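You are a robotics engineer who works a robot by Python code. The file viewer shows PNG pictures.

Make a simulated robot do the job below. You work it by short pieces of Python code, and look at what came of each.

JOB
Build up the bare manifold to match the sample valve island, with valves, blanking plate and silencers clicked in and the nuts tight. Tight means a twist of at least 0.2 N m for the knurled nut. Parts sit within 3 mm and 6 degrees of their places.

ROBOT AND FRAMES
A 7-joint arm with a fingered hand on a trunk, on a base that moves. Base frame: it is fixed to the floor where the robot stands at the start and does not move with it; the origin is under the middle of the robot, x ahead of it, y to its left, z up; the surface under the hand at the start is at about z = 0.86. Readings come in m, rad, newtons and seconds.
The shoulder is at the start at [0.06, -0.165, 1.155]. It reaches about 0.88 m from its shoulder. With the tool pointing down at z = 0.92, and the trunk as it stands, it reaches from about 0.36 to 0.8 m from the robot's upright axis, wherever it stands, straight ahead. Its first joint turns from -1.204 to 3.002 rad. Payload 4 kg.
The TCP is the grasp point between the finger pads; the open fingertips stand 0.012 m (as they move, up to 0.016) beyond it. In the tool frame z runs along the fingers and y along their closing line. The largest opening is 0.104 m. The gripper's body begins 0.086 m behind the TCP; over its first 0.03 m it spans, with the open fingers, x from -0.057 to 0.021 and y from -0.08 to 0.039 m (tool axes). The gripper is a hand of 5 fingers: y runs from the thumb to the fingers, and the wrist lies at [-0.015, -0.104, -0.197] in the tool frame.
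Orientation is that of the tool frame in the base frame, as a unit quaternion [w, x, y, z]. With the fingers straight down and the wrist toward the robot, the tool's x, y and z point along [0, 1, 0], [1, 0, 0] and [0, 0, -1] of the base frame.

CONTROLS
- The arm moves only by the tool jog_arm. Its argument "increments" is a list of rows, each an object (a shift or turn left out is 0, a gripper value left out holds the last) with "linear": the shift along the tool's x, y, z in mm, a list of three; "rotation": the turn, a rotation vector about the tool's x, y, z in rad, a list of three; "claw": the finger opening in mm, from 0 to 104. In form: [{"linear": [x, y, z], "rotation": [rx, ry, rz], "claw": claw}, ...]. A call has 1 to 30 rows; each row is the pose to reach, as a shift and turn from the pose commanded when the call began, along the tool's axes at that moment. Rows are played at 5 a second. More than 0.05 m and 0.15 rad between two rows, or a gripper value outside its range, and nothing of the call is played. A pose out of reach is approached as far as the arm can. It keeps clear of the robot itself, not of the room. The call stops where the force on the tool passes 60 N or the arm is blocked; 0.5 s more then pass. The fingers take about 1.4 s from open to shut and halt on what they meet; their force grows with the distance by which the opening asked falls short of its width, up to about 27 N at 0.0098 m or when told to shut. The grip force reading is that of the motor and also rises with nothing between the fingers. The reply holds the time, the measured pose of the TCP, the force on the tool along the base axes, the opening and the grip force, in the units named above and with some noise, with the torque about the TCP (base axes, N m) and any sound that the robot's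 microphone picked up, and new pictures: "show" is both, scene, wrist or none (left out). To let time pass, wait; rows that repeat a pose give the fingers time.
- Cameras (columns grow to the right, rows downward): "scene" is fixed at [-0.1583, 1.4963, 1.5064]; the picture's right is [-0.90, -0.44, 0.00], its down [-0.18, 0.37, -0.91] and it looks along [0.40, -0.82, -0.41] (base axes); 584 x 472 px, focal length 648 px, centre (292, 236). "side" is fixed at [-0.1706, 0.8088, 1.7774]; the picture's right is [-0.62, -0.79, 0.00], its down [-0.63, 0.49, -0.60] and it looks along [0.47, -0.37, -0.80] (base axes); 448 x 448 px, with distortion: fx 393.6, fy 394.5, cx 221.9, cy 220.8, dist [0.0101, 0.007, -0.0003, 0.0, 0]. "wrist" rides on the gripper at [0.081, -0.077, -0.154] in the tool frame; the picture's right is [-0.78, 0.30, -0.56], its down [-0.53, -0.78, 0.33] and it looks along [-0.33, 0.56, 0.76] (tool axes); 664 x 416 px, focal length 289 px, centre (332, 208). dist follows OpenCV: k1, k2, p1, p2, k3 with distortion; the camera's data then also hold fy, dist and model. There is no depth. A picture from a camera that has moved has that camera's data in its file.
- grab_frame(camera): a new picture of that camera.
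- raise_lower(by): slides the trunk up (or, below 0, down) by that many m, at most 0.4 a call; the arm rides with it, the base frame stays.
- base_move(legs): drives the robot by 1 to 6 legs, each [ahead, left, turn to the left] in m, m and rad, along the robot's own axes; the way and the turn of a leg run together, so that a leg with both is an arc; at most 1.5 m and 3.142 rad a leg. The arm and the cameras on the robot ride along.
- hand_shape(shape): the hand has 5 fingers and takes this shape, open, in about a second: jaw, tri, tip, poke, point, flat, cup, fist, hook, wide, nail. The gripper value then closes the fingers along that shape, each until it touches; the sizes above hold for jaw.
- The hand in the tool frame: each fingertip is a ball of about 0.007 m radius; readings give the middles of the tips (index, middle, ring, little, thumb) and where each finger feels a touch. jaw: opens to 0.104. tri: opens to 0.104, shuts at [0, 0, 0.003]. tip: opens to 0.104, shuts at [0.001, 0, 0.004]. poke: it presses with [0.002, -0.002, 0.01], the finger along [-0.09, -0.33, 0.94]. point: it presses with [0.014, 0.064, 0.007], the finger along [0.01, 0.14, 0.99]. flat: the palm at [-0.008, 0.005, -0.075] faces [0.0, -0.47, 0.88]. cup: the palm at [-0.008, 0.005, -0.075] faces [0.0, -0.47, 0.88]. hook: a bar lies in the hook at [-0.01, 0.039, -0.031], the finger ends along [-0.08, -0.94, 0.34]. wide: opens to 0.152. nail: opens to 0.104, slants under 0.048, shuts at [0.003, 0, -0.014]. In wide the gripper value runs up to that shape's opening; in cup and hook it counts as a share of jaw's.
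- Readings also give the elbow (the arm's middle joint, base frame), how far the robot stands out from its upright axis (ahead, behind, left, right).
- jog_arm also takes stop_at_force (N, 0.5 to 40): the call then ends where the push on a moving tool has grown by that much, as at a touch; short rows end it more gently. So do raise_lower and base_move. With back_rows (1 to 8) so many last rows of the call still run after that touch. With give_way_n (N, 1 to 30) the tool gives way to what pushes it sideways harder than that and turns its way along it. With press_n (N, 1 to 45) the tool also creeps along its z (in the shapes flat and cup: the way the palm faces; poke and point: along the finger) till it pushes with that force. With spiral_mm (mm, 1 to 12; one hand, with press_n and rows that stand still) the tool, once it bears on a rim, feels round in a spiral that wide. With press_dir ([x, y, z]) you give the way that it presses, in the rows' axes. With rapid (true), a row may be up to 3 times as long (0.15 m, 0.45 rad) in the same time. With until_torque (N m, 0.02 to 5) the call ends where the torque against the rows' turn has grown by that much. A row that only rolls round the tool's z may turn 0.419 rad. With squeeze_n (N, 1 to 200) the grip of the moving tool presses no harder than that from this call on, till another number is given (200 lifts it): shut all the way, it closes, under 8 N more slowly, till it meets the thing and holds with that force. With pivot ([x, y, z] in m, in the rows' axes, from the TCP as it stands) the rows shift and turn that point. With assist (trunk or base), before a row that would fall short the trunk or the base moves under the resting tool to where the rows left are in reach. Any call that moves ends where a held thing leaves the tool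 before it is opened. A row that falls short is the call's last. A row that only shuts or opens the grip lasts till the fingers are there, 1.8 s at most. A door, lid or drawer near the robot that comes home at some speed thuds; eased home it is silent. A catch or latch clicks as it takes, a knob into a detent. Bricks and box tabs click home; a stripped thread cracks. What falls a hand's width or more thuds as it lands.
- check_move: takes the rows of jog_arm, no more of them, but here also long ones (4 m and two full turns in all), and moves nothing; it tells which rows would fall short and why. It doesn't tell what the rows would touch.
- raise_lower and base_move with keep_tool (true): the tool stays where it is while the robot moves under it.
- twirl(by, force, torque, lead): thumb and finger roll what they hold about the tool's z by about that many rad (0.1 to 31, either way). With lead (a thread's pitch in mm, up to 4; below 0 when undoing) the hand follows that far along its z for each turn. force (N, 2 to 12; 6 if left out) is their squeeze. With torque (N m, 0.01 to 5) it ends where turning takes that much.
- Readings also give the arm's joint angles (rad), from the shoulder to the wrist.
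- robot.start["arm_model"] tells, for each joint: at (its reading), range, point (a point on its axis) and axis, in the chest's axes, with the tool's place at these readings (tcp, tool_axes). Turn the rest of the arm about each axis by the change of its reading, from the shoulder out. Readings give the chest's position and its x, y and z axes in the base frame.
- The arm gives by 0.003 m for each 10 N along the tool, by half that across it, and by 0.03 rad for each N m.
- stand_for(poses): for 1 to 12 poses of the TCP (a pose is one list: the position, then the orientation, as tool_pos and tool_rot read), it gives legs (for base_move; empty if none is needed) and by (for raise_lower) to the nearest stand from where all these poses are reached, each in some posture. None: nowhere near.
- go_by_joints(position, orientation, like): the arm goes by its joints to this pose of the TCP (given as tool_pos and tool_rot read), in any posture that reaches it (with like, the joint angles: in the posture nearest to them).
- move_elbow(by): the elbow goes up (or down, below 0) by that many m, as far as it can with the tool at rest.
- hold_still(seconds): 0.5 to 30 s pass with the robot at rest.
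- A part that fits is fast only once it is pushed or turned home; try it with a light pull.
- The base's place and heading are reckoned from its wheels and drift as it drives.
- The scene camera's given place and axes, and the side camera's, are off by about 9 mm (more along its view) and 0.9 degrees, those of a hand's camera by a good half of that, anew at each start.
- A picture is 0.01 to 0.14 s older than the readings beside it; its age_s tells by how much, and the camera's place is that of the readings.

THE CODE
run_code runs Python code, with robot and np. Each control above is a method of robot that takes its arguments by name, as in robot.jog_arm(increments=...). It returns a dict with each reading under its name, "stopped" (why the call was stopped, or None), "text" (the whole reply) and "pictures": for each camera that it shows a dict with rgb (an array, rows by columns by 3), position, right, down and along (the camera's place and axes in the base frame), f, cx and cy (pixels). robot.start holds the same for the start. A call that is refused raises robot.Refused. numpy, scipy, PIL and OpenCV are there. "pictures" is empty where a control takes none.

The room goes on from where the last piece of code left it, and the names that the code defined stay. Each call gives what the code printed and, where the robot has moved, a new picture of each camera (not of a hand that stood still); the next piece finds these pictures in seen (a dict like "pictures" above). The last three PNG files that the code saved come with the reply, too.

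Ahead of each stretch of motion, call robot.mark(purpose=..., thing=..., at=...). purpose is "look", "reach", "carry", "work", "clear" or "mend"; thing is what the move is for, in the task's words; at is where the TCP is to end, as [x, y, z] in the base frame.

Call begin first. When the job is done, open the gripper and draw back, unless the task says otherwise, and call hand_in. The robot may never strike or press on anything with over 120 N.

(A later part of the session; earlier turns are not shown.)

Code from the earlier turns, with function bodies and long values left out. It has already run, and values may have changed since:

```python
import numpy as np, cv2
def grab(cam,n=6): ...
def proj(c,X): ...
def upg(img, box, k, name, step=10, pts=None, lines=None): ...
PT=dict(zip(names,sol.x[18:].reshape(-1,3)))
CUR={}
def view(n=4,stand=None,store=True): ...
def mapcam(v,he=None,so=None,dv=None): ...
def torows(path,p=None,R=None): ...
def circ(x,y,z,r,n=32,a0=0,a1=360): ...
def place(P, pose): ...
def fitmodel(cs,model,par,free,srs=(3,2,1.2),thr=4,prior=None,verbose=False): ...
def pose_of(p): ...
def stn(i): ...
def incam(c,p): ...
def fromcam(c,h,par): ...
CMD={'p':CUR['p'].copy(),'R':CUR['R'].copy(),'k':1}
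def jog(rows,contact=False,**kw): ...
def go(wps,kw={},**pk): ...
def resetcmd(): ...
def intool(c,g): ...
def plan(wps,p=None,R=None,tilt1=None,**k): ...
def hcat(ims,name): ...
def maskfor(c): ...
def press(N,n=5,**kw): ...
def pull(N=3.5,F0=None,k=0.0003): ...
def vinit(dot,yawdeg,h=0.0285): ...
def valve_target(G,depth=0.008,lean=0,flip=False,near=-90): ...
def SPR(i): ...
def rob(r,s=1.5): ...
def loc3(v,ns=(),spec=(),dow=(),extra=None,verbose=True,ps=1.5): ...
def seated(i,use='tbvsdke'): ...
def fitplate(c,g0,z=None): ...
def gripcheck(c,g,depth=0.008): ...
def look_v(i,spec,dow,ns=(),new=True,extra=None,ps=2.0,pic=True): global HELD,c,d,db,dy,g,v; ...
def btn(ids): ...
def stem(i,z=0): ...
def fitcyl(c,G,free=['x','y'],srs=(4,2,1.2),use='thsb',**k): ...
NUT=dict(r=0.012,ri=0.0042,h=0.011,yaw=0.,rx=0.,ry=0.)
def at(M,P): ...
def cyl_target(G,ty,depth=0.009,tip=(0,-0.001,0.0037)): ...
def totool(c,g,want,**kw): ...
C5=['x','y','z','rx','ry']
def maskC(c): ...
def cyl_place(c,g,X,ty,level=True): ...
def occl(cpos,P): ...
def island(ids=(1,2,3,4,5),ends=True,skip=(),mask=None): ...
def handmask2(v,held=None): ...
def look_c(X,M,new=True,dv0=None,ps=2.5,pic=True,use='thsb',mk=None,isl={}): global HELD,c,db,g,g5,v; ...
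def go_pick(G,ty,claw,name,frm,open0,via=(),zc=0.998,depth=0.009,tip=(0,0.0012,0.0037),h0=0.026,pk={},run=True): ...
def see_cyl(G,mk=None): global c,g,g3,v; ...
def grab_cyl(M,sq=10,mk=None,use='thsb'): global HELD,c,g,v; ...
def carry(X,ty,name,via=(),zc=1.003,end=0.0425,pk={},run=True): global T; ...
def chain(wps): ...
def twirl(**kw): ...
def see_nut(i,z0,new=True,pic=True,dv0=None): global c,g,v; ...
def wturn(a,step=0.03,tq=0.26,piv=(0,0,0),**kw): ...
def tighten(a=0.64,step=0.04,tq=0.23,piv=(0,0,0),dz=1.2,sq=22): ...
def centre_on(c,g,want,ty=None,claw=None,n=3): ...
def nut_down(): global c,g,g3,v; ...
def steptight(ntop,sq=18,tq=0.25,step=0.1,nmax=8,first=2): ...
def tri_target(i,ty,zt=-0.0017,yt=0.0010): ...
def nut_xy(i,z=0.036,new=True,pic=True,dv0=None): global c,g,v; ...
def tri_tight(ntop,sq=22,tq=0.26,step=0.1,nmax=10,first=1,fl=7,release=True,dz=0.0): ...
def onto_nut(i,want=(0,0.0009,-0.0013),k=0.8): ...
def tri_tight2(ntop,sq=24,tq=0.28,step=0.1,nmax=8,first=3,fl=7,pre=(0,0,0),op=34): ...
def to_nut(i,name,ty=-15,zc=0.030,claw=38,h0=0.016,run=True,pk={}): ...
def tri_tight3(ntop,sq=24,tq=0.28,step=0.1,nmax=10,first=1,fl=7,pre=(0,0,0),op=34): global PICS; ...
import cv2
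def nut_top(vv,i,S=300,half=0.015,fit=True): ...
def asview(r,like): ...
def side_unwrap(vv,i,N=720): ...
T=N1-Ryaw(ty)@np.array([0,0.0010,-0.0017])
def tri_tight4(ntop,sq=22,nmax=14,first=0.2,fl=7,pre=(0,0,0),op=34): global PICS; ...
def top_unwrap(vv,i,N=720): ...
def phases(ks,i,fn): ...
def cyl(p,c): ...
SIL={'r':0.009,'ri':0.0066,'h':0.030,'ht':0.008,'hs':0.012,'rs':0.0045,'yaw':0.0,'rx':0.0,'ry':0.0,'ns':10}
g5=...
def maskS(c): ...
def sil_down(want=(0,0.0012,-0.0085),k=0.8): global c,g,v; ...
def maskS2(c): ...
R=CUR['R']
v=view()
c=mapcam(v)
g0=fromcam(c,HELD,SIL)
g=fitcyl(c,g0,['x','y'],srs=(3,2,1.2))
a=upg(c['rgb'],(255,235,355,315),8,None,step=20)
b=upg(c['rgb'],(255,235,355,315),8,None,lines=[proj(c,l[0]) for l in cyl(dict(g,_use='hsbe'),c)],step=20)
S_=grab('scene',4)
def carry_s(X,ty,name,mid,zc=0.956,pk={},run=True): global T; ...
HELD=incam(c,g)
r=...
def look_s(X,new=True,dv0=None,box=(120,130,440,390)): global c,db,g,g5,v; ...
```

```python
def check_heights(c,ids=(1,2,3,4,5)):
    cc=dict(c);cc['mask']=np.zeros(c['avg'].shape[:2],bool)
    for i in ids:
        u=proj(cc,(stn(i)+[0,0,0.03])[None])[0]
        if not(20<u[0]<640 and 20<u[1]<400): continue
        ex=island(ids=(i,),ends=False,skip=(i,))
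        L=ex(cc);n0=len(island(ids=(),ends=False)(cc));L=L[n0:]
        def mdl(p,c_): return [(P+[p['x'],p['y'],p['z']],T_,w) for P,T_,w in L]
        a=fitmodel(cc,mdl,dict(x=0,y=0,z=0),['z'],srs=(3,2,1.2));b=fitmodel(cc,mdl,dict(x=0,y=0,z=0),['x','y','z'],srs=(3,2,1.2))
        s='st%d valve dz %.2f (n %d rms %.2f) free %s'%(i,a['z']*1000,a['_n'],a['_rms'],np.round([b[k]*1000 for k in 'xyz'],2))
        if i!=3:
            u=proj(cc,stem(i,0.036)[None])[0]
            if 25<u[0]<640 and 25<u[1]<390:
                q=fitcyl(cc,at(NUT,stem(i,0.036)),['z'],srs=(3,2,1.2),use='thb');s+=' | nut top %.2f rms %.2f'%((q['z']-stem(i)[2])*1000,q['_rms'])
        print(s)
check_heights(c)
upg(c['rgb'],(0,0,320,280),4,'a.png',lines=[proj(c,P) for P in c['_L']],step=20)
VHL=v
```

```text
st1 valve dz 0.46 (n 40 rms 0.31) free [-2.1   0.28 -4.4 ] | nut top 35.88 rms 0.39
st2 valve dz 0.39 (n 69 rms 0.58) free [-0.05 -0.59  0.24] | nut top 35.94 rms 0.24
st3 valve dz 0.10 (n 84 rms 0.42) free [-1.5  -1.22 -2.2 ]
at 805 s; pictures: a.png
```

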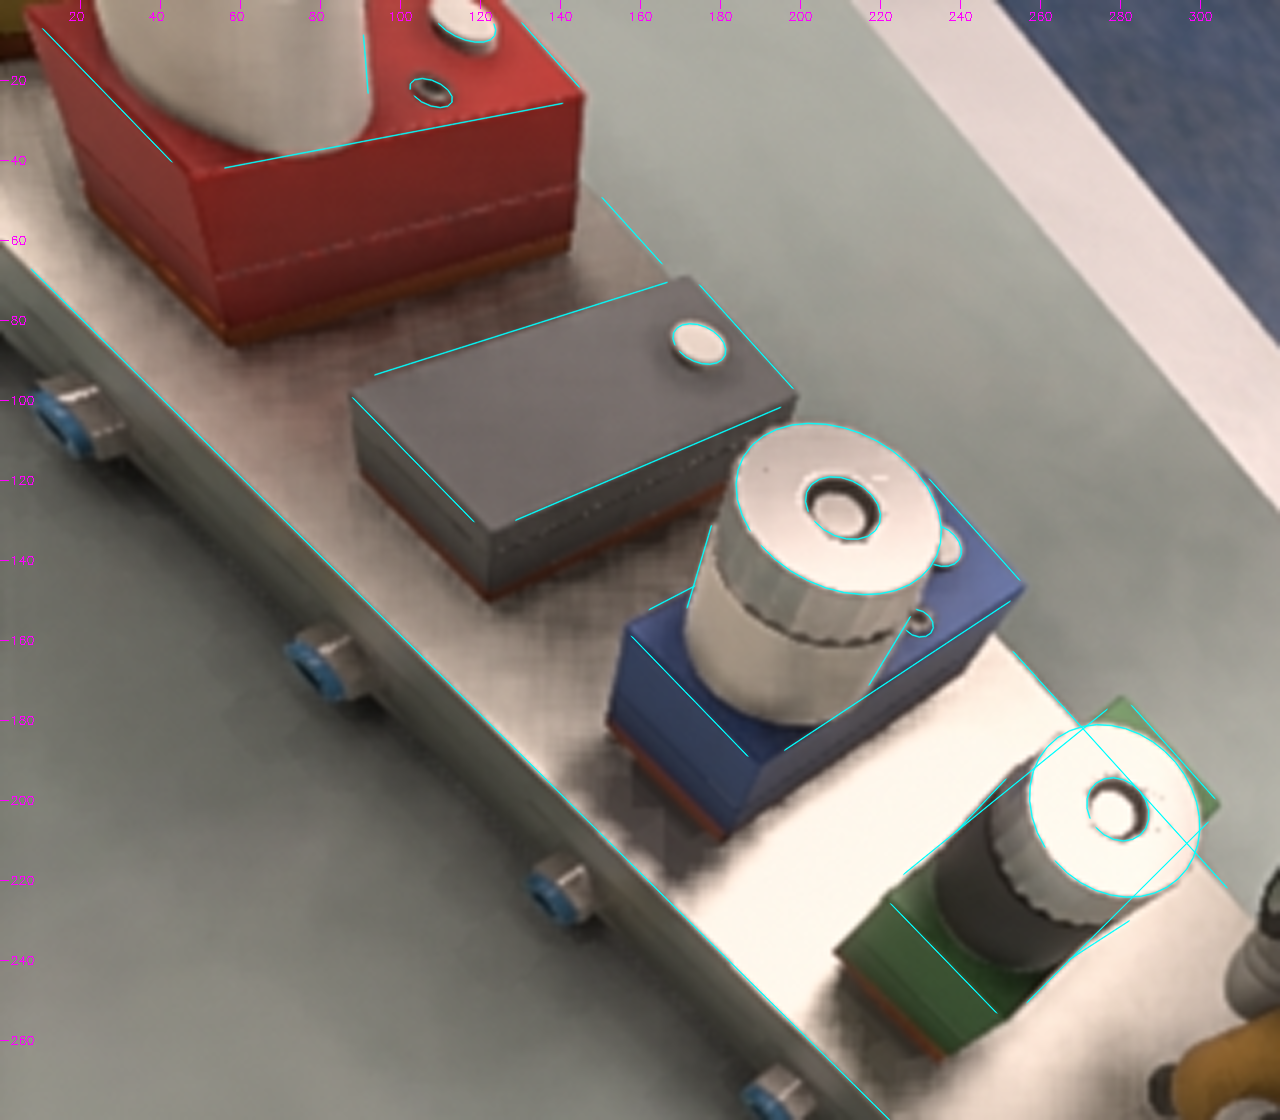

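```python
R=CUR['R'];a=CUR['p'].copy()
dx,dy=-1.2,-1.9
rows=[{'linear':[float(x) for x in R.T@np.array(d)]} for d in [(dx*0.7,dy*0.7,-0.4),(dx,dy,-1.2),(dx,dy,-2.6)]+[(dx,dy,-z) for z in (4.2,6,8,10.5,13,15,17,19)]]
r=jog(rows,stop_at_force=2.5);print(np.round((CUR['p']-a)*1000,1))
look_s(PT['hL'])
```

```text
t808.1 p [0.3853 0.4661 0.9222] yaw -160.1 tilt [0.1  0.35] F [-1.0, 2.4, -3.3] T [0.0, -0.01, -0.05] w 0.0097 g 12.3 q [ 1.7   0.64 -2.08  1.58 -1.05  1.64  0.65] STOP:stopped in row 11: the force on the tool changed by as much as was asked; the commanded pose now lies on the row's line, as far along as the tool got {'touch': [[0.0065, 0.0056, 0.004], [-0.0069, 0.0059, 0.0039], None, None, [0.0003, -0.0105, 0.0036]], 'turn': [2.269, -3.665], 'heard': 'snap'}
[ -2.8  -2.1 -16.9]
   loc [] pt rms 0.00 edges 408 med 0.32 dv [ 0.8  1.6 -1.6  4.6 10.2 -0.5]
   pred top [-0.11 -1.09 32.17] tip [ -0.64  -0.76 -13.33] axis [ 0.7 -0.4] in tool [ 0.4 -0.2 -8.2] rms 0.00
   fit3 top [-0.43  0.16 32.25] tip [ -0.96   0.49 -13.25] axis [ 0.7 -0.4] in tool [-0.9 -0.3 -8.3] rms 0.38
   fit5 top [-0.9   0.3  32.11] tip [ -0.61   0.44 -13.39] axis [-0.4 -0.2] in tool [-1.2  0.1 -8.2] rms 0.19
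at 808 s; pictures: scene, wrist, side, a.png, b.png
```

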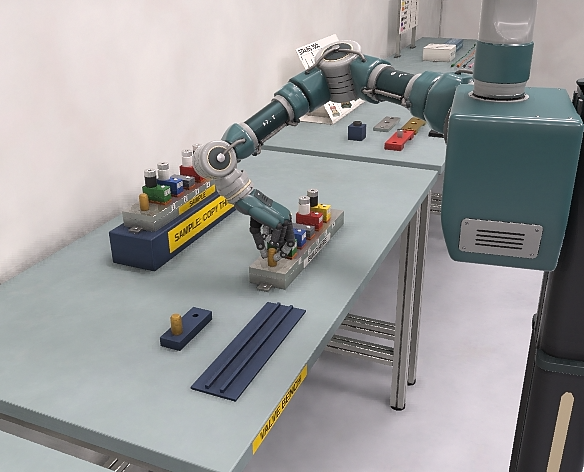

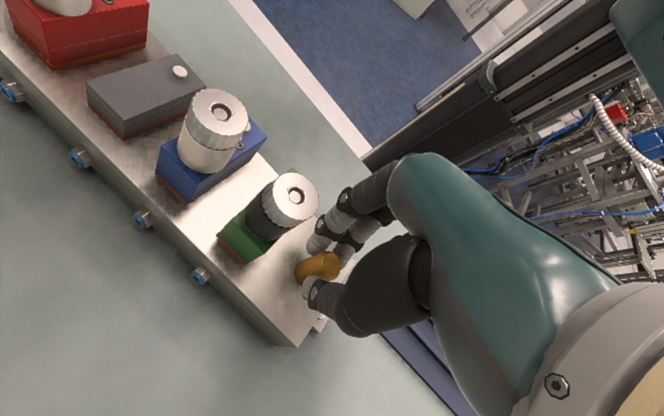

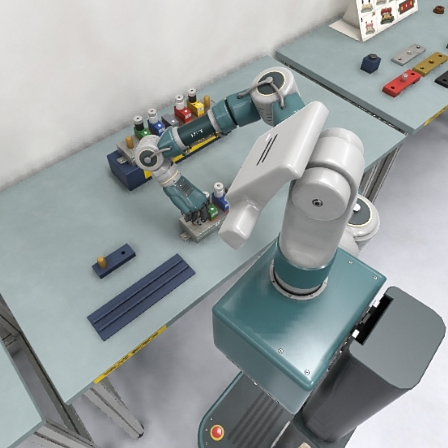

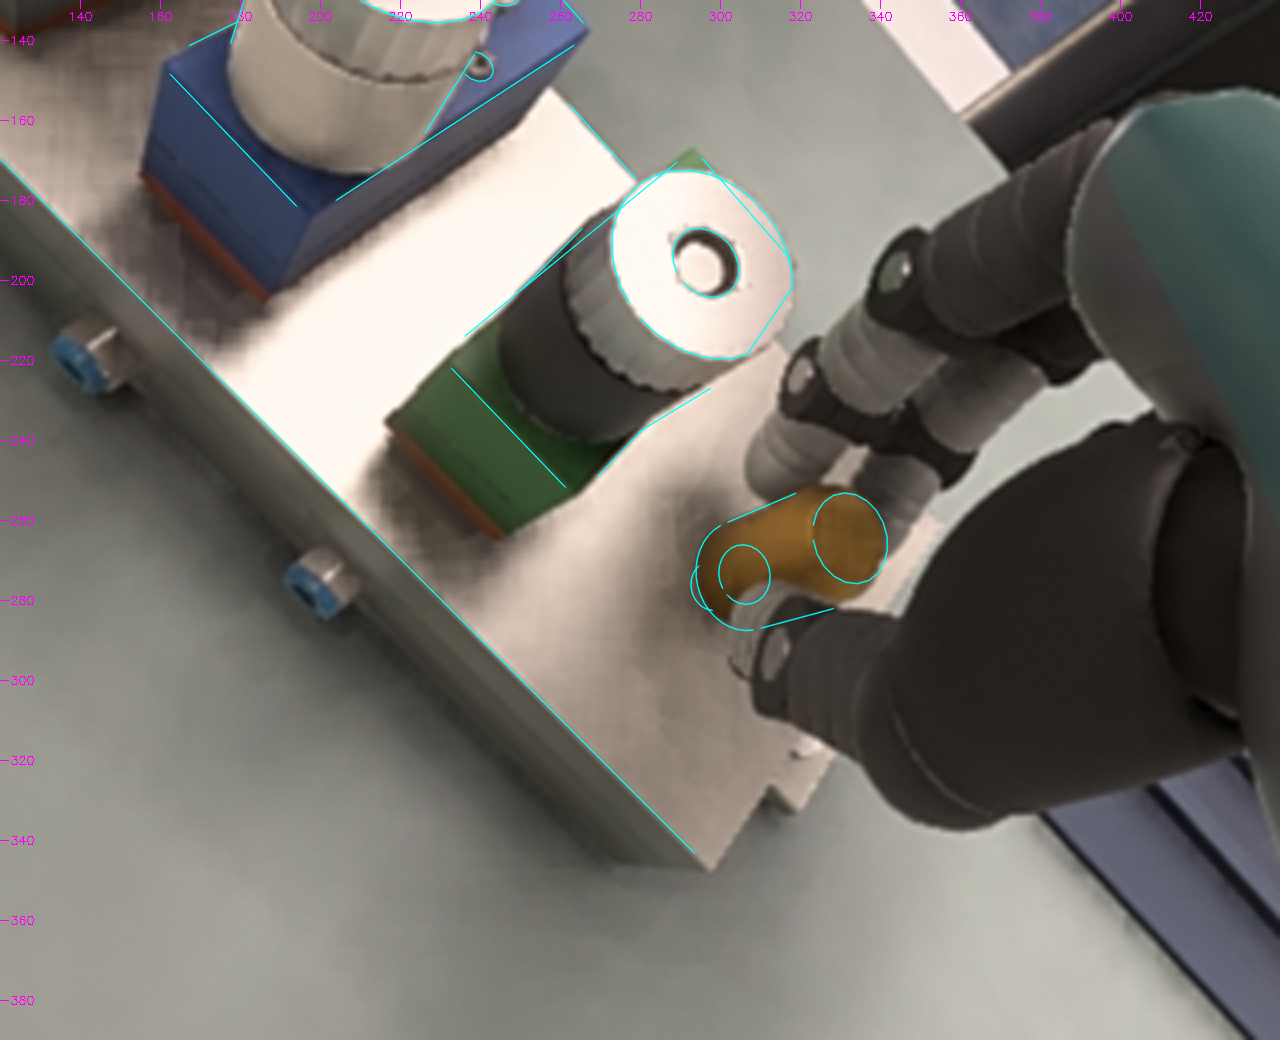

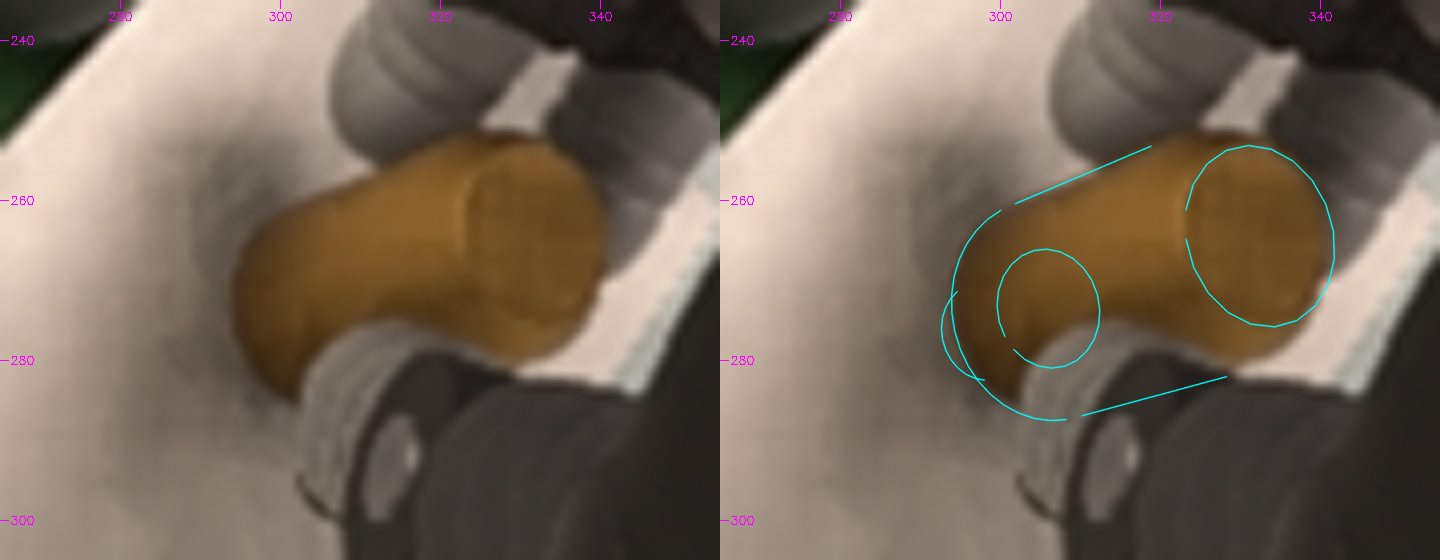

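```python
robot.mark(purpose="work",thing="brass silencer in the left end hole (press home, light pull)",at=[float(x) for x in CUR['p']])
r=press(8,n=4)
r=pull(4,k=0.00054)
look_s(PT['hL'])
```

```text
t809.1 p [0.3846 0.4663 0.9216] yaw -160.0 tilt [0.08 0.51] F [-1.5, 2.0, 8.2] T [0.0, 0.04, -0.03] w 0.0103 g 12.3 q [ 1.7   0.63 -2.08  1.57 -1.05  1.64  0.64]  {'mean force': [-1.35, 1.73, 6.22], 'touch': [[0.0063, 0.0063, 0.0039], [-0.0081, 0.0066, 0.0051], None, None, [0.0002, -0.0108, 0.0031]], 'turn': [2.269, -3.665]}
    ['mean force: [-1.35, 1.73, 6.22]', 'fingertips: [[0.009, 0.0095, 0.0044], [-0.0099, 0.0104, 0.0037], [-0.0246, -0.0048, -0.0659], [-0.0366, -0.0055, -0.0702], [-0.0001, -0.0148, 0.0024]]']
t810.0 p [0.3859 0.4656 0.9219] yaw -160.1 tilt [0.01 0.41] F [-2.6, 1.6, -4.4] T [0.0, 0.03, 0.01] w 0.0102 g 11.7 q [ 1.7   0.63 -2.08  1.58 -1.05  1.64  0.65]  {'mean force': [-2.69, 1.01, -4.15], 'touch': [[0.0064, 0.0066, 0.0046], [-0.0074, 0.0067, 0.0047], None, None, [-0.0007, -0.0101, 0.003]], 'turn': [2.269, -3.665]}
   pull: rose 0.3 mm, Fz -4.2
   loc [] pt rms 0.00 edges 405 med 0.32 dv [ 1.3  0.6 -1.9  2.8  6.1 -1.9]
   pred top [ 0.37 -1.03 32.24] tip [ -0.22  -0.72 -13.26] axis [ 0.7 -0.4] in tool [ 0.4 -0.2 -8.2] rms 0.00
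   fit3 top [-0.27  0.21 32.39] tip [ -0.86   0.52 -13.11] axis [ 0.7 -0.4] in tool [-1.   0.  -8.4] rms 0.42
   fit5 top [-0.7   0.3  32.15] tip [ -0.52   0.47 -13.35] axis [-0.2 -0.2] in tool [-1.2  0.4 -8.1] rms 0.18
at 810 s; pictures: scene, wrist, side, a.png, b.png
```

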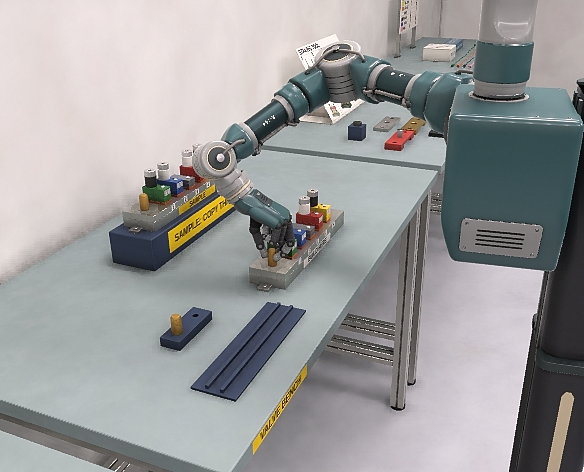

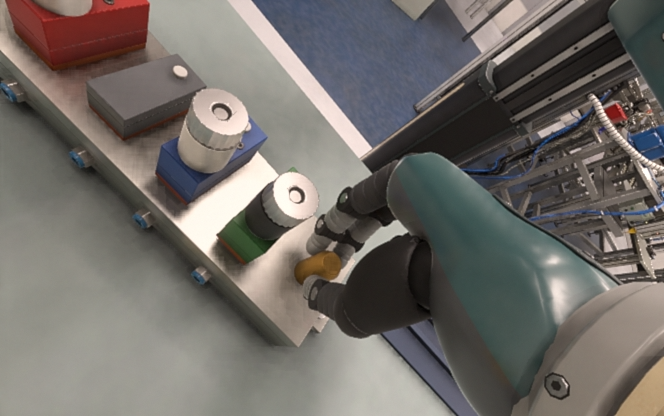

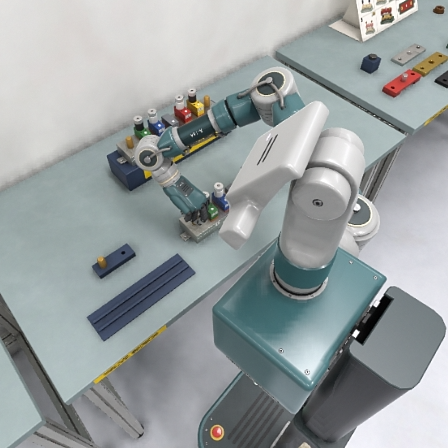

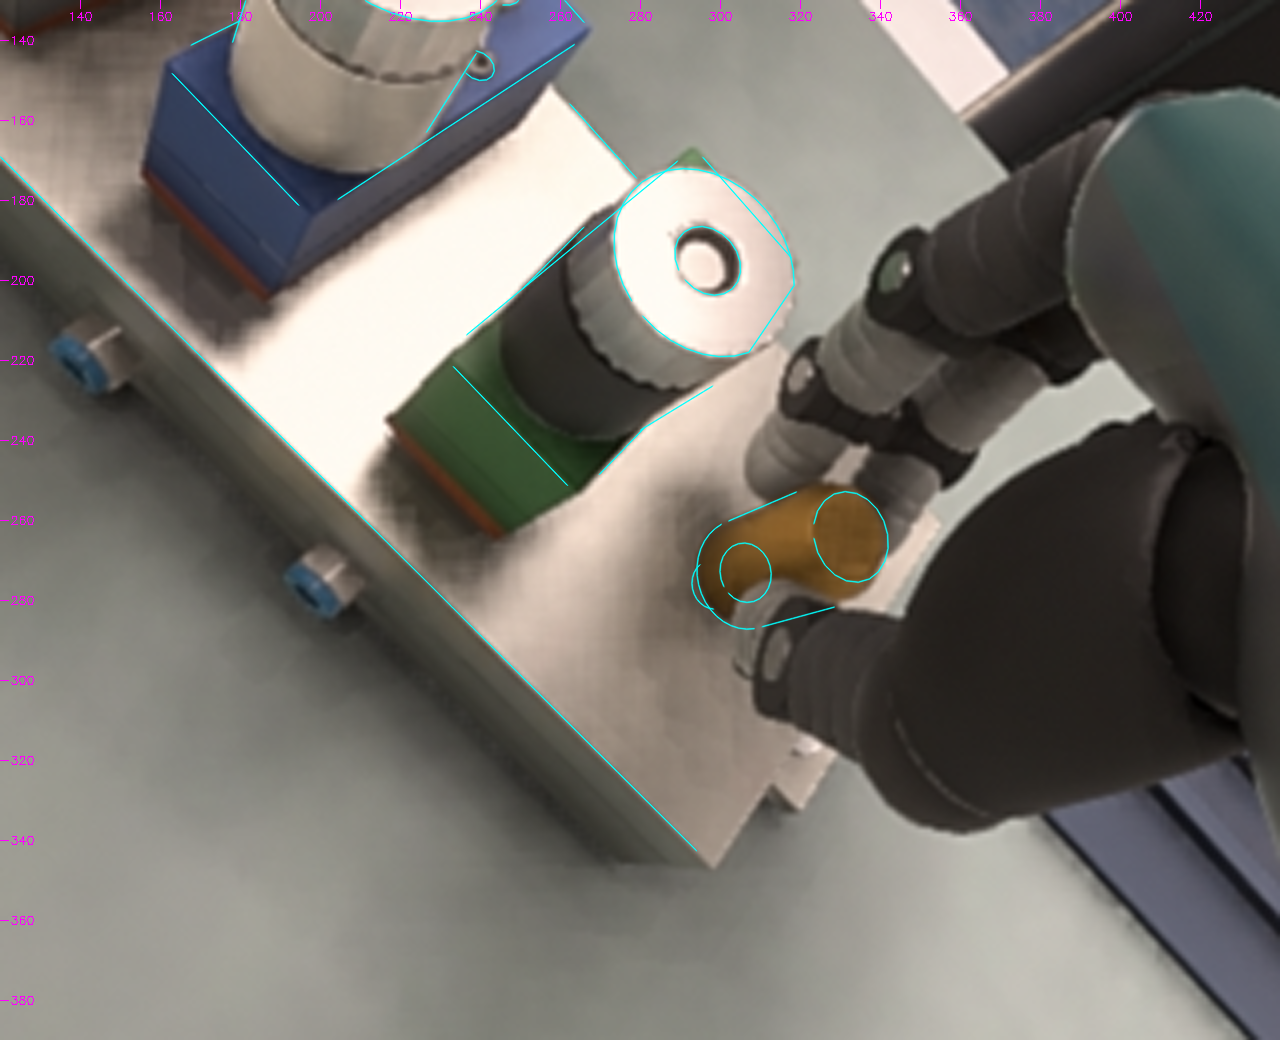

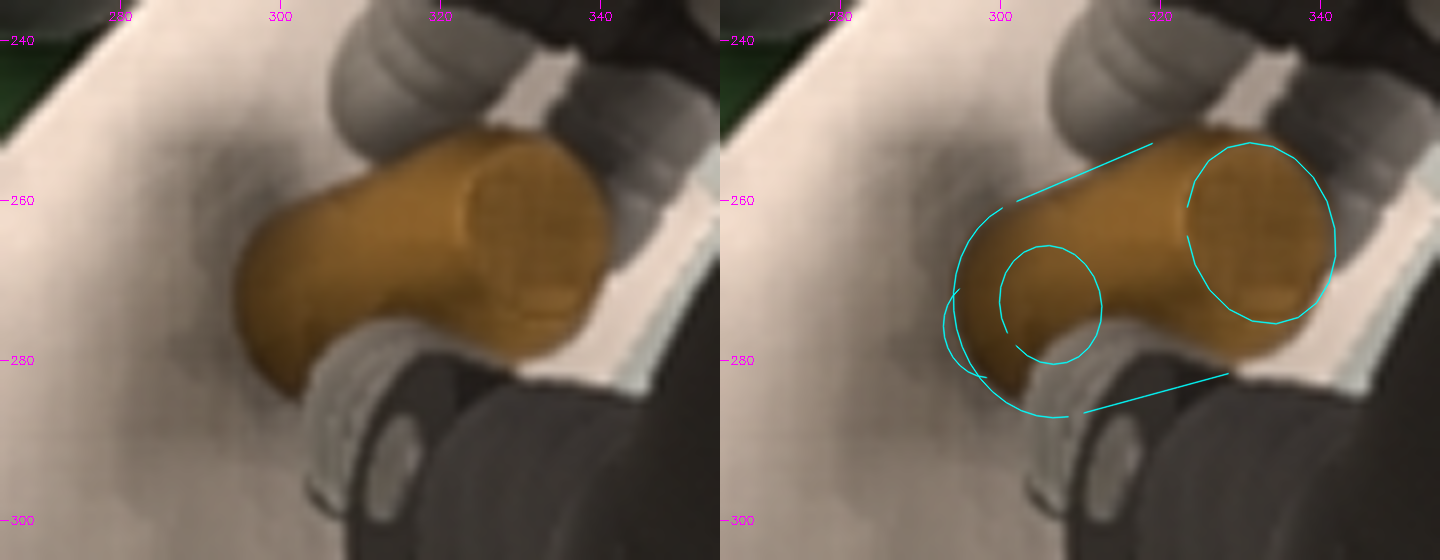

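```python
G2=at(SIL,[0.4333,0.7272,0.913])
resetcmd()
print(chain([(CUR['p']+[0,0,0.04],-160),((0.434,0.732,0.97),-80),((0.434,0.732,0.904),-80),((0.434,0.732,0.96),-80),((0.45,0.55,1.02),-60),((0.44,0.35,1.02),-40),((0.40,0.172,1.02),-15),((0.40,0.172,0.92),-15)]))
go_pick(G2,-80,34,"","",30,zc=0.975,depth=0.012,tip=(0,0.0004,0.0037),h0=0.026,run=False,pk=dict(acc=0.011))
```

```text
every row is in reach
17 every row is in reach
[0.386 0.466 0.929] -160.1
[0.386 0.466 0.948] -159.9
[0.388 0.48  0.972] -156.7
[0.393 0.503 0.975] -149.7
[0.397 0.526 0.976] -142.7
[0.4   0.549 0.976] -135.7
[0.404 0.571 0.977] -128.7
[0.408 0.594 0.977] -121.7
[0.412 0.616 0.978] -114.7
[0.416 0.639 0.978] -107.7
[0.42  0.661 0.979] -100.7
[0.424 0.684 0.979] -93.7
[0.428 0.706 0.979] -86.7
[0.432 0.726 0.968] -81.3
[0.433 0.732 0.948] -80.0
[0.433 0.732 0.935] -80.0
[0.433 0.732 0.931] -80.0
at 810 s; pictures: scene, wrist, side
```

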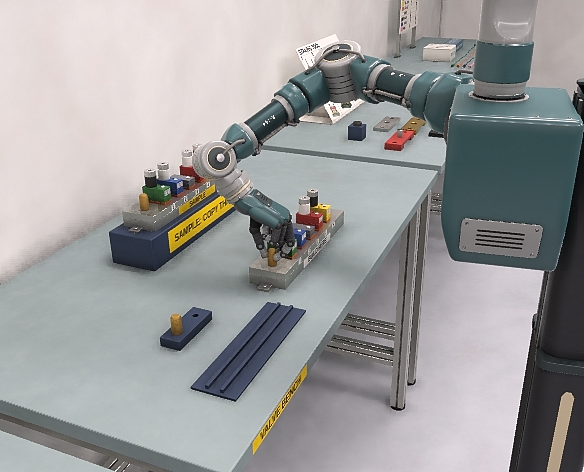

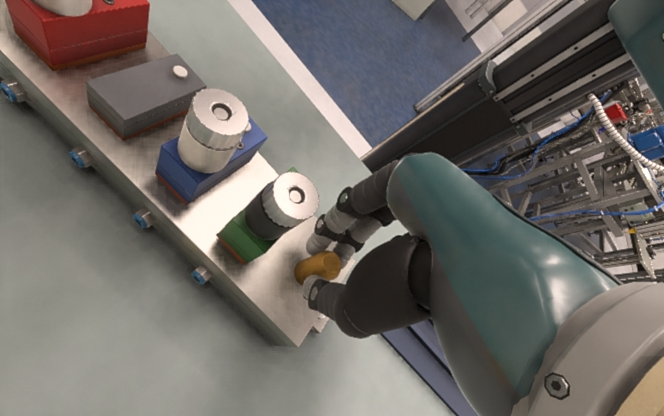

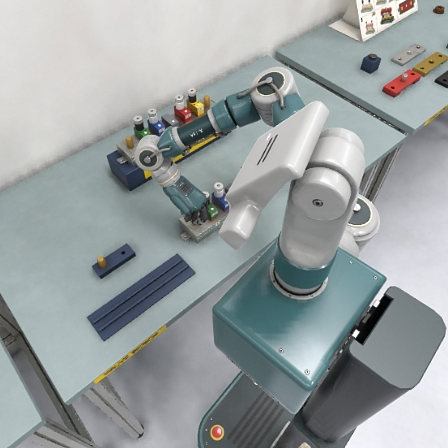

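```python
r=go_pick(G2,-80,34,"second brass silencer in the rack","brass silencer in the left end hole",30,zc=0.975,depth=0.012,tip=(0,0.0004,0.0037),h0=0.026,pk=dict(acc=0.011))
if r: see_cyl(G2,mk=maskS)
```

```text
17 every row is in reach
t812.5 p [0.3854 0.4652 0.9215] yaw -160.1 tilt [0.1  0.35] F [0.2, 0.5, 0.4] T [-0.07, 0.02, -0.01] w 0.0282 g 0.0 q [ 1.7   0.64 -2.08  1.58 -1.05  1.64  0.65]  {'mean force': [-0.48, 0.01, -0.27], 'turn': [2.269, -3.665]}
t816.5 p [0.4334 0.7332 0.9299] yaw -79.8 tilt [-0.08 -0.35] F [-0.2, -0.3, 1.1] T [-0.01, -0.02, -0.02] w 0.0317 g 0.1 q [ 1.49 -0.14 -1.78  1.06 -1.77  1.96 -0.38]  {'turn': [3.491, -2.443]}
   err mm [ 0.7  1.1 -0.8]
{'x': 434.1, 'y': 726.8, 'z': 913.0} rms 0.29 n 54 {'x': 0.07, 'y': 0.08}
{'x': 433.71, 'y': 726.27, 'z': 911.76} rms 0.26 n 53 {'x': 0.27, 'y': 0.37, 'z': 0.84}
[[0.0074, 0.0237, 0.0032], [-0.0085, 0.0239, 0.0032], [-0.0249, -0.0075, -0.0555], [-0.0374, -0.0078, -0.0623], [0.0001, -0.0252, 0.0032]]
in tool [ 0.8  2.2 18.6] [ 0.4  2.7 19.9]
at 816 s; pictures: scene, wrist, side, a.png
```

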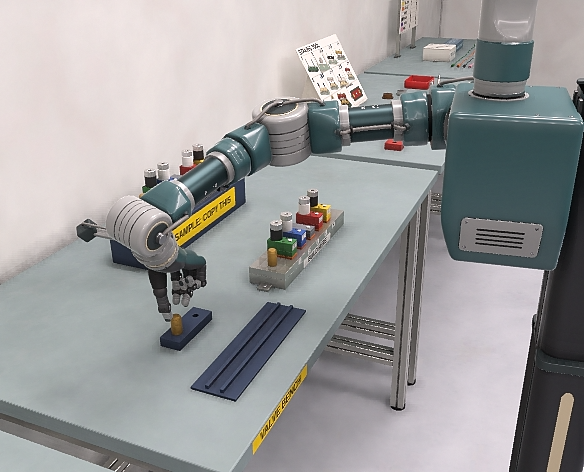

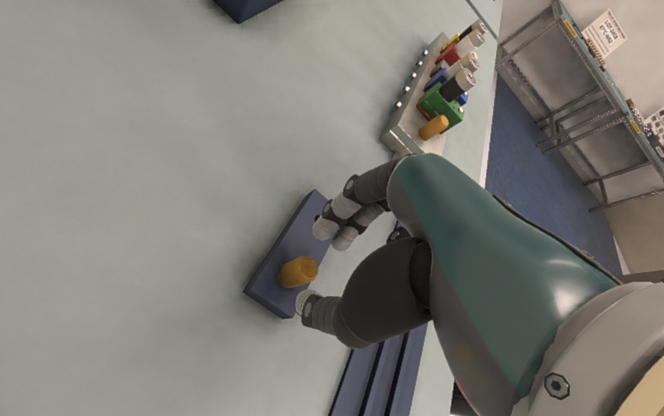

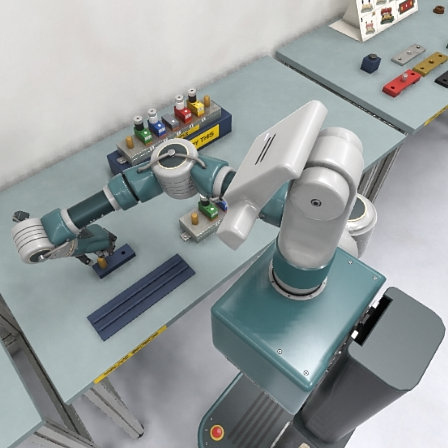

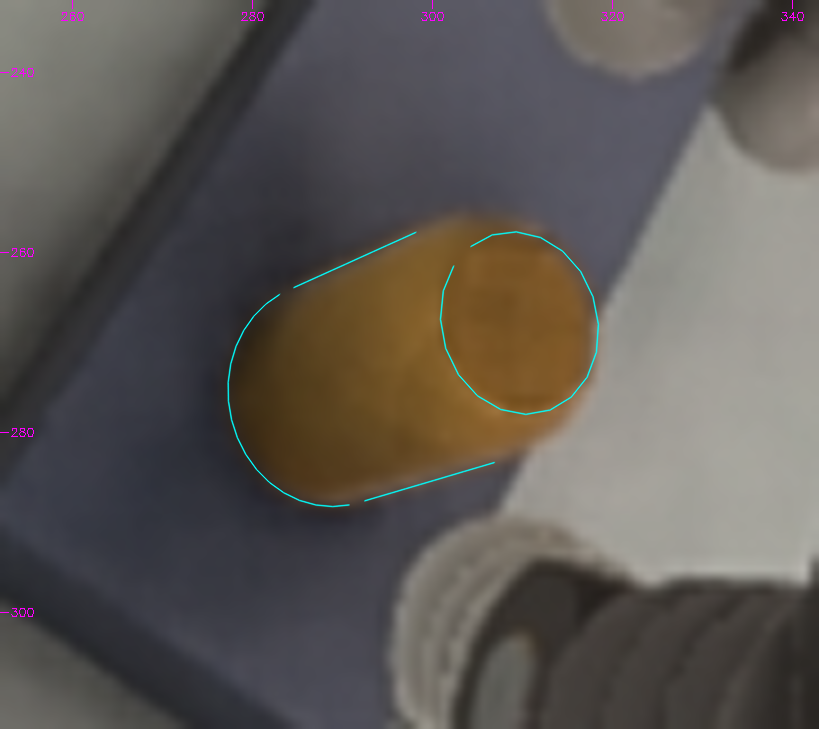

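```python
sil_down(want=(0,0.0005,-0.0085))
o=intool(c,g)[0]
if np.hypot(o[0],o[1]-0.0005)<0.0016 and not CUR['stopped']:
    grab_cyl(SIL,sq=12,mk=maskS2)
```

```text
t818.1 p [0.4325 0.7311 0.9063] yaw -79.8 tilt [-0.08 -0.35] F [-0.6, 0.1, 0.8] T [-0.03, 0.0, 0.01] w 0.0302 g 0.0 q [ 1.42 -0.14 -1.76  1.03 -1.85  1.96 -0.39]  {'turn': [3.491, -2.443]}
[[0.0081, 0.0231, 0.0041], [-0.0085, 0.0239, 0.0032], [-0.0249, -0.0075, -0.0555], [-0.0374, -0.0078, -0.0623], [0.0002, -0.0243, 0.003]]
{'x': 434.37, 'y': 725.96, 'z': 913.0} rms 0.27 n 55 {'x': 0.06, 'y': 0.08}
in tool [ 0.4  0.5 -6.7]
t819.8 p [0.4335 0.7319 0.9057] yaw -79.8 tilt [-0.08 -0.35] F [-0.3, 0.2, -0.4] T [0.0, -0.04, -0.03] w 0.0122 g 8.5 q [ 1.42 -0.15 -1.76  1.03 -1.85  1.96 -0.39]  {'mean force': [0.09, -0.08, 0.35], 'touch': [[0.0064, 0.0091, 0.0043], [-0.0054, 0.0079, 0.0039], None, None, [0.0015, -0.0086, 0.0029]], 'turn': [3.491, -2.443]}
   tips [[0.0091, 0.0142, 0.004], [-0.0089, 0.0123, 0.0035], [-0.0247, -0.0071, -0.061], [-0.0362, -0.0076, -0.0667], [0.0008, -0.0132, 0.0032]]
{'x': 434.88, 'y': 727.02, 'z': 913.0} rms 0.36 n 43 {'x': 0.07, 'y': 0.08}
in tool [ 0.4  1.5 -8.2]
{'rx': 0.39, 'ry': 0.38, 'x': 435.22, 'y': 727.25, 'z': 913.65} rms 0.35 n 42 {'x': 0.46, 'y': 0.69, 'z': 1.12, 'rx': 0.45, 'ry': 0.37}
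at 820 s; pictures: scene, wrist, side, a.png, b.png
```

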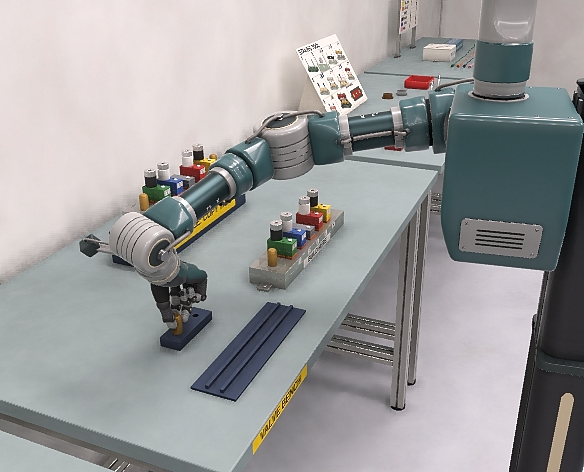

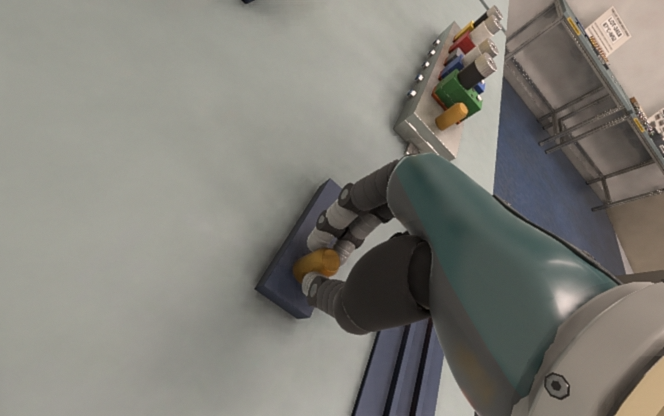

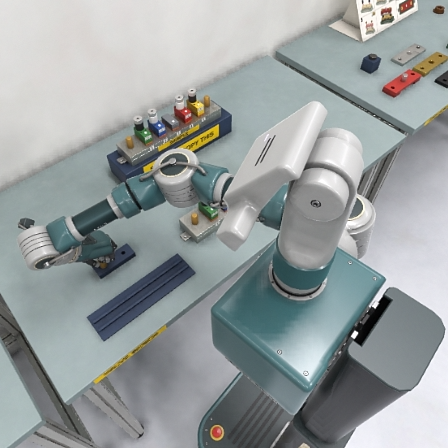

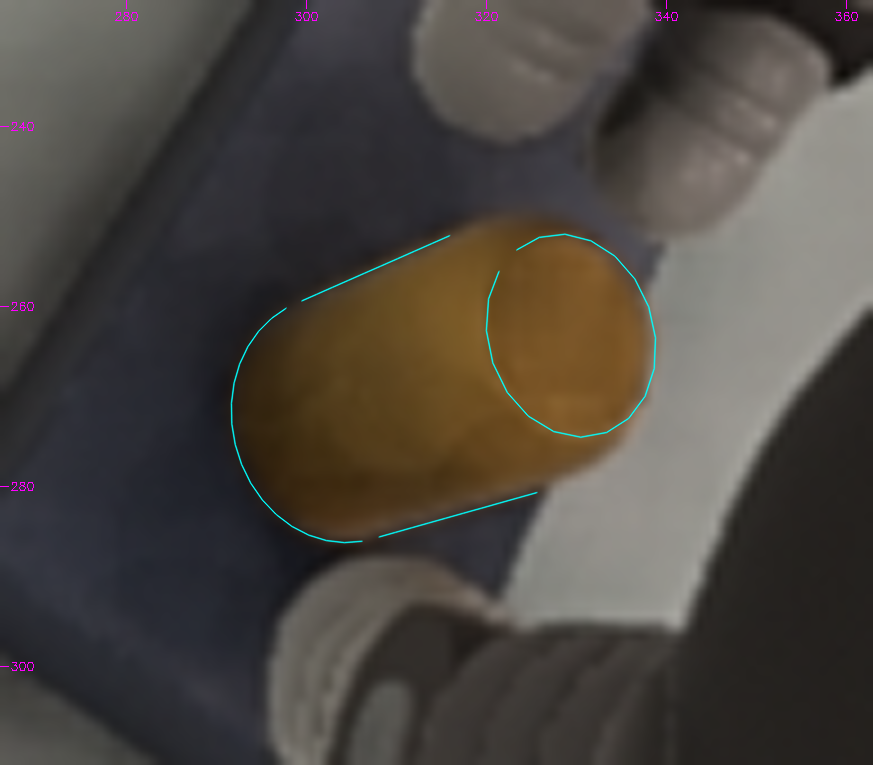

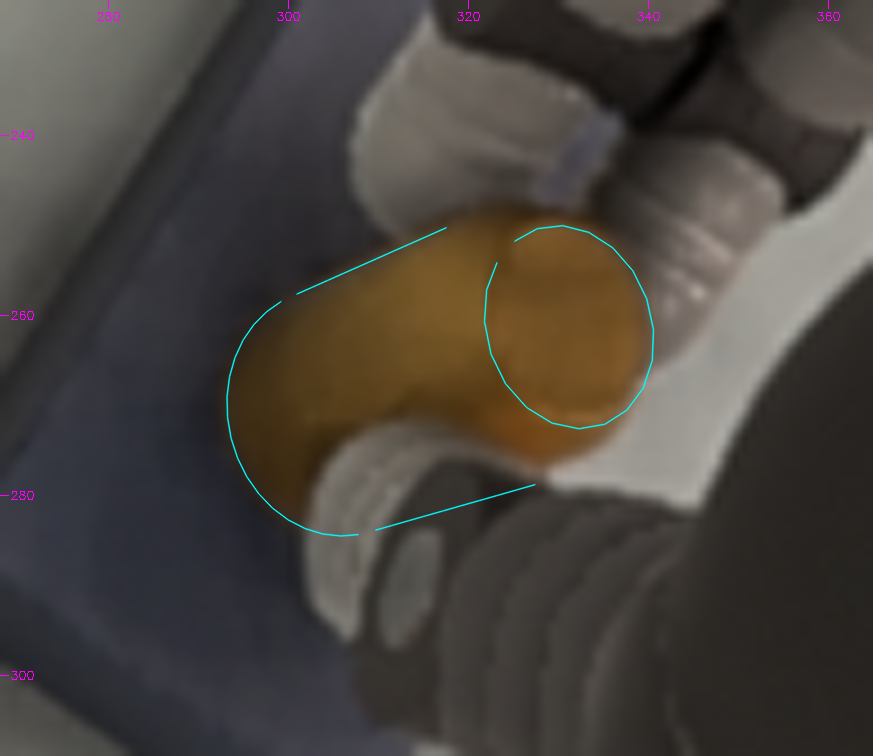

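```python
p=CUR['p'].copy()
mid=[(p+[0,0,0.062],CUR['yaw']),((0.433,0.66,1.022),-72),((0.412,0.30,1.024),-26)]
r=carry_s(PT['hR']+[0,0,0.0515],-15,"second brass silencer to the right end hole",mid,zc=1.022,pk=dict(acc=0.008,vmax=0.040),run=False)
```

```text
24 every row is in reach
[0.434 0.732 0.911] -79.8
[0.434 0.732 0.924] -79.8
[0.433 0.732 0.944] -79.8
[0.433 0.723 0.971] -78.8
[0.433 0.696 0.995] -75.9
[0.433 0.665 1.016] -72.5
[0.431 0.628 1.022] -67.9
[0.429 0.59  1.022] -63.0
[0.427 0.552 1.023] -58.2
[0.424 0.514 1.023] -53.3
[0.422 0.476 1.023] -48.5
[0.42  0.438 1.023] -43.6
[0.418 0.4   1.023] -38.8
[0.416 0.362 1.024] -33.9
[0.413 0.324 1.024] -29.1
[0.41  0.286 1.024] -24.9
[0.406 0.248 1.023] -21.5
[0.402 0.211 1.023] -18.3
[0.398 0.179 1.014] -15.6
[0.398 0.173 0.989] -15.0
[0.398 0.173 0.967] -15.0
[0.398 0.173 0.952] -15.0
[0.398 0.173 0.943] -15.0
[0.398 0.173 0.94 ] -15.0
at 820 s; pictures: scene, wrist, side
```

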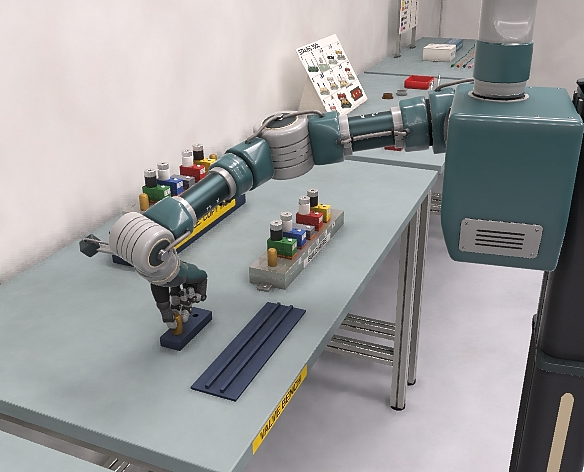

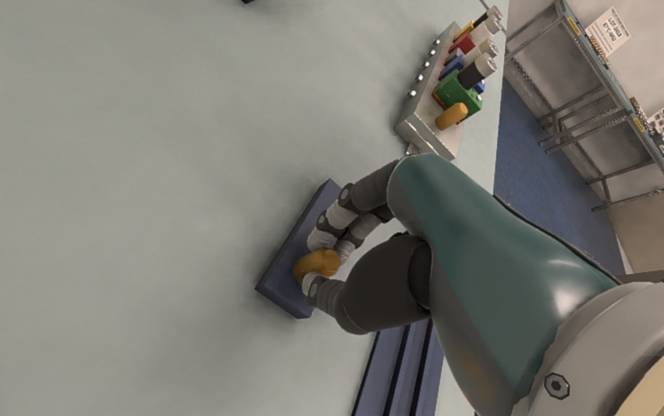

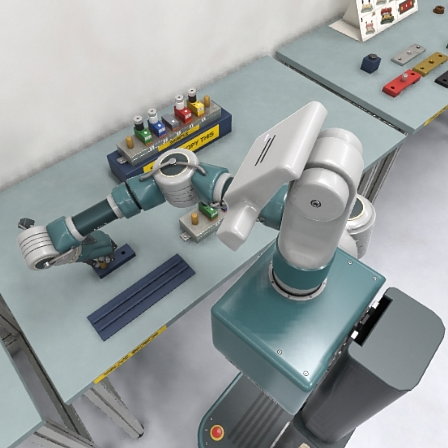

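```python
r=carry_s(PT['hR']+[0,0,0.052],-15,"second brass silencer to the right end hole",mid,zc=1.022,pk=dict(acc=0.008,vmax=0.040))
if r: look_s(PT['hR'],dv0=np.array([0.001,0.0005,-0.001,0,0,0]),box=(60,150,380,390))
```

```text
24 every row is in reach
t825.6 p [0.3969 0.1726 0.9383] yaw -15.3 tilt [ 0.23 -0.11] F [-0.4, 0.4, -0.4] T [0.0, 0.01, 0.01] w 0.0094 g 12.4 q [ 2.04  1.87 -2.23  2.09 -2.3   1.   -2.24]  {'touch': [[0.0072, 0.0096, 0.0038], [-0.0046, 0.0085, 0.0044], None, None, [0.0003, -0.0069, 0.0034]], 'turn': [5.585, -0.349]}
   err mm [-0.8 -0.1 -2.2]
   loc [] pt rms 0.00 edges 429 med 0.39 dv [ 1.6  0.3 -3.4  0.3  0.9 -2.3]
   pred top [-0.99 -0.24 48.45] tip [-0.97 -0.21  2.95] axis [-0. -0.] in tool [ 0.4  1.5 -8.2] rms 0.00
   fit3 top [-0.94  2.08 48.52] tip [-0.92  2.11  3.02] axis [-0. -0.] in tool [ 2.6  1.  -8.2] rms 0.50
   fit5 top [-0.69  1.77 48.43] tip [-1.25  2.47  2.94] axis [ 0.7 -0.9] in tool [ 2.4  1.3 -8.1] rms 0.39
at 826 s; pictures: scene, wrist, side, a.png, b.png
```

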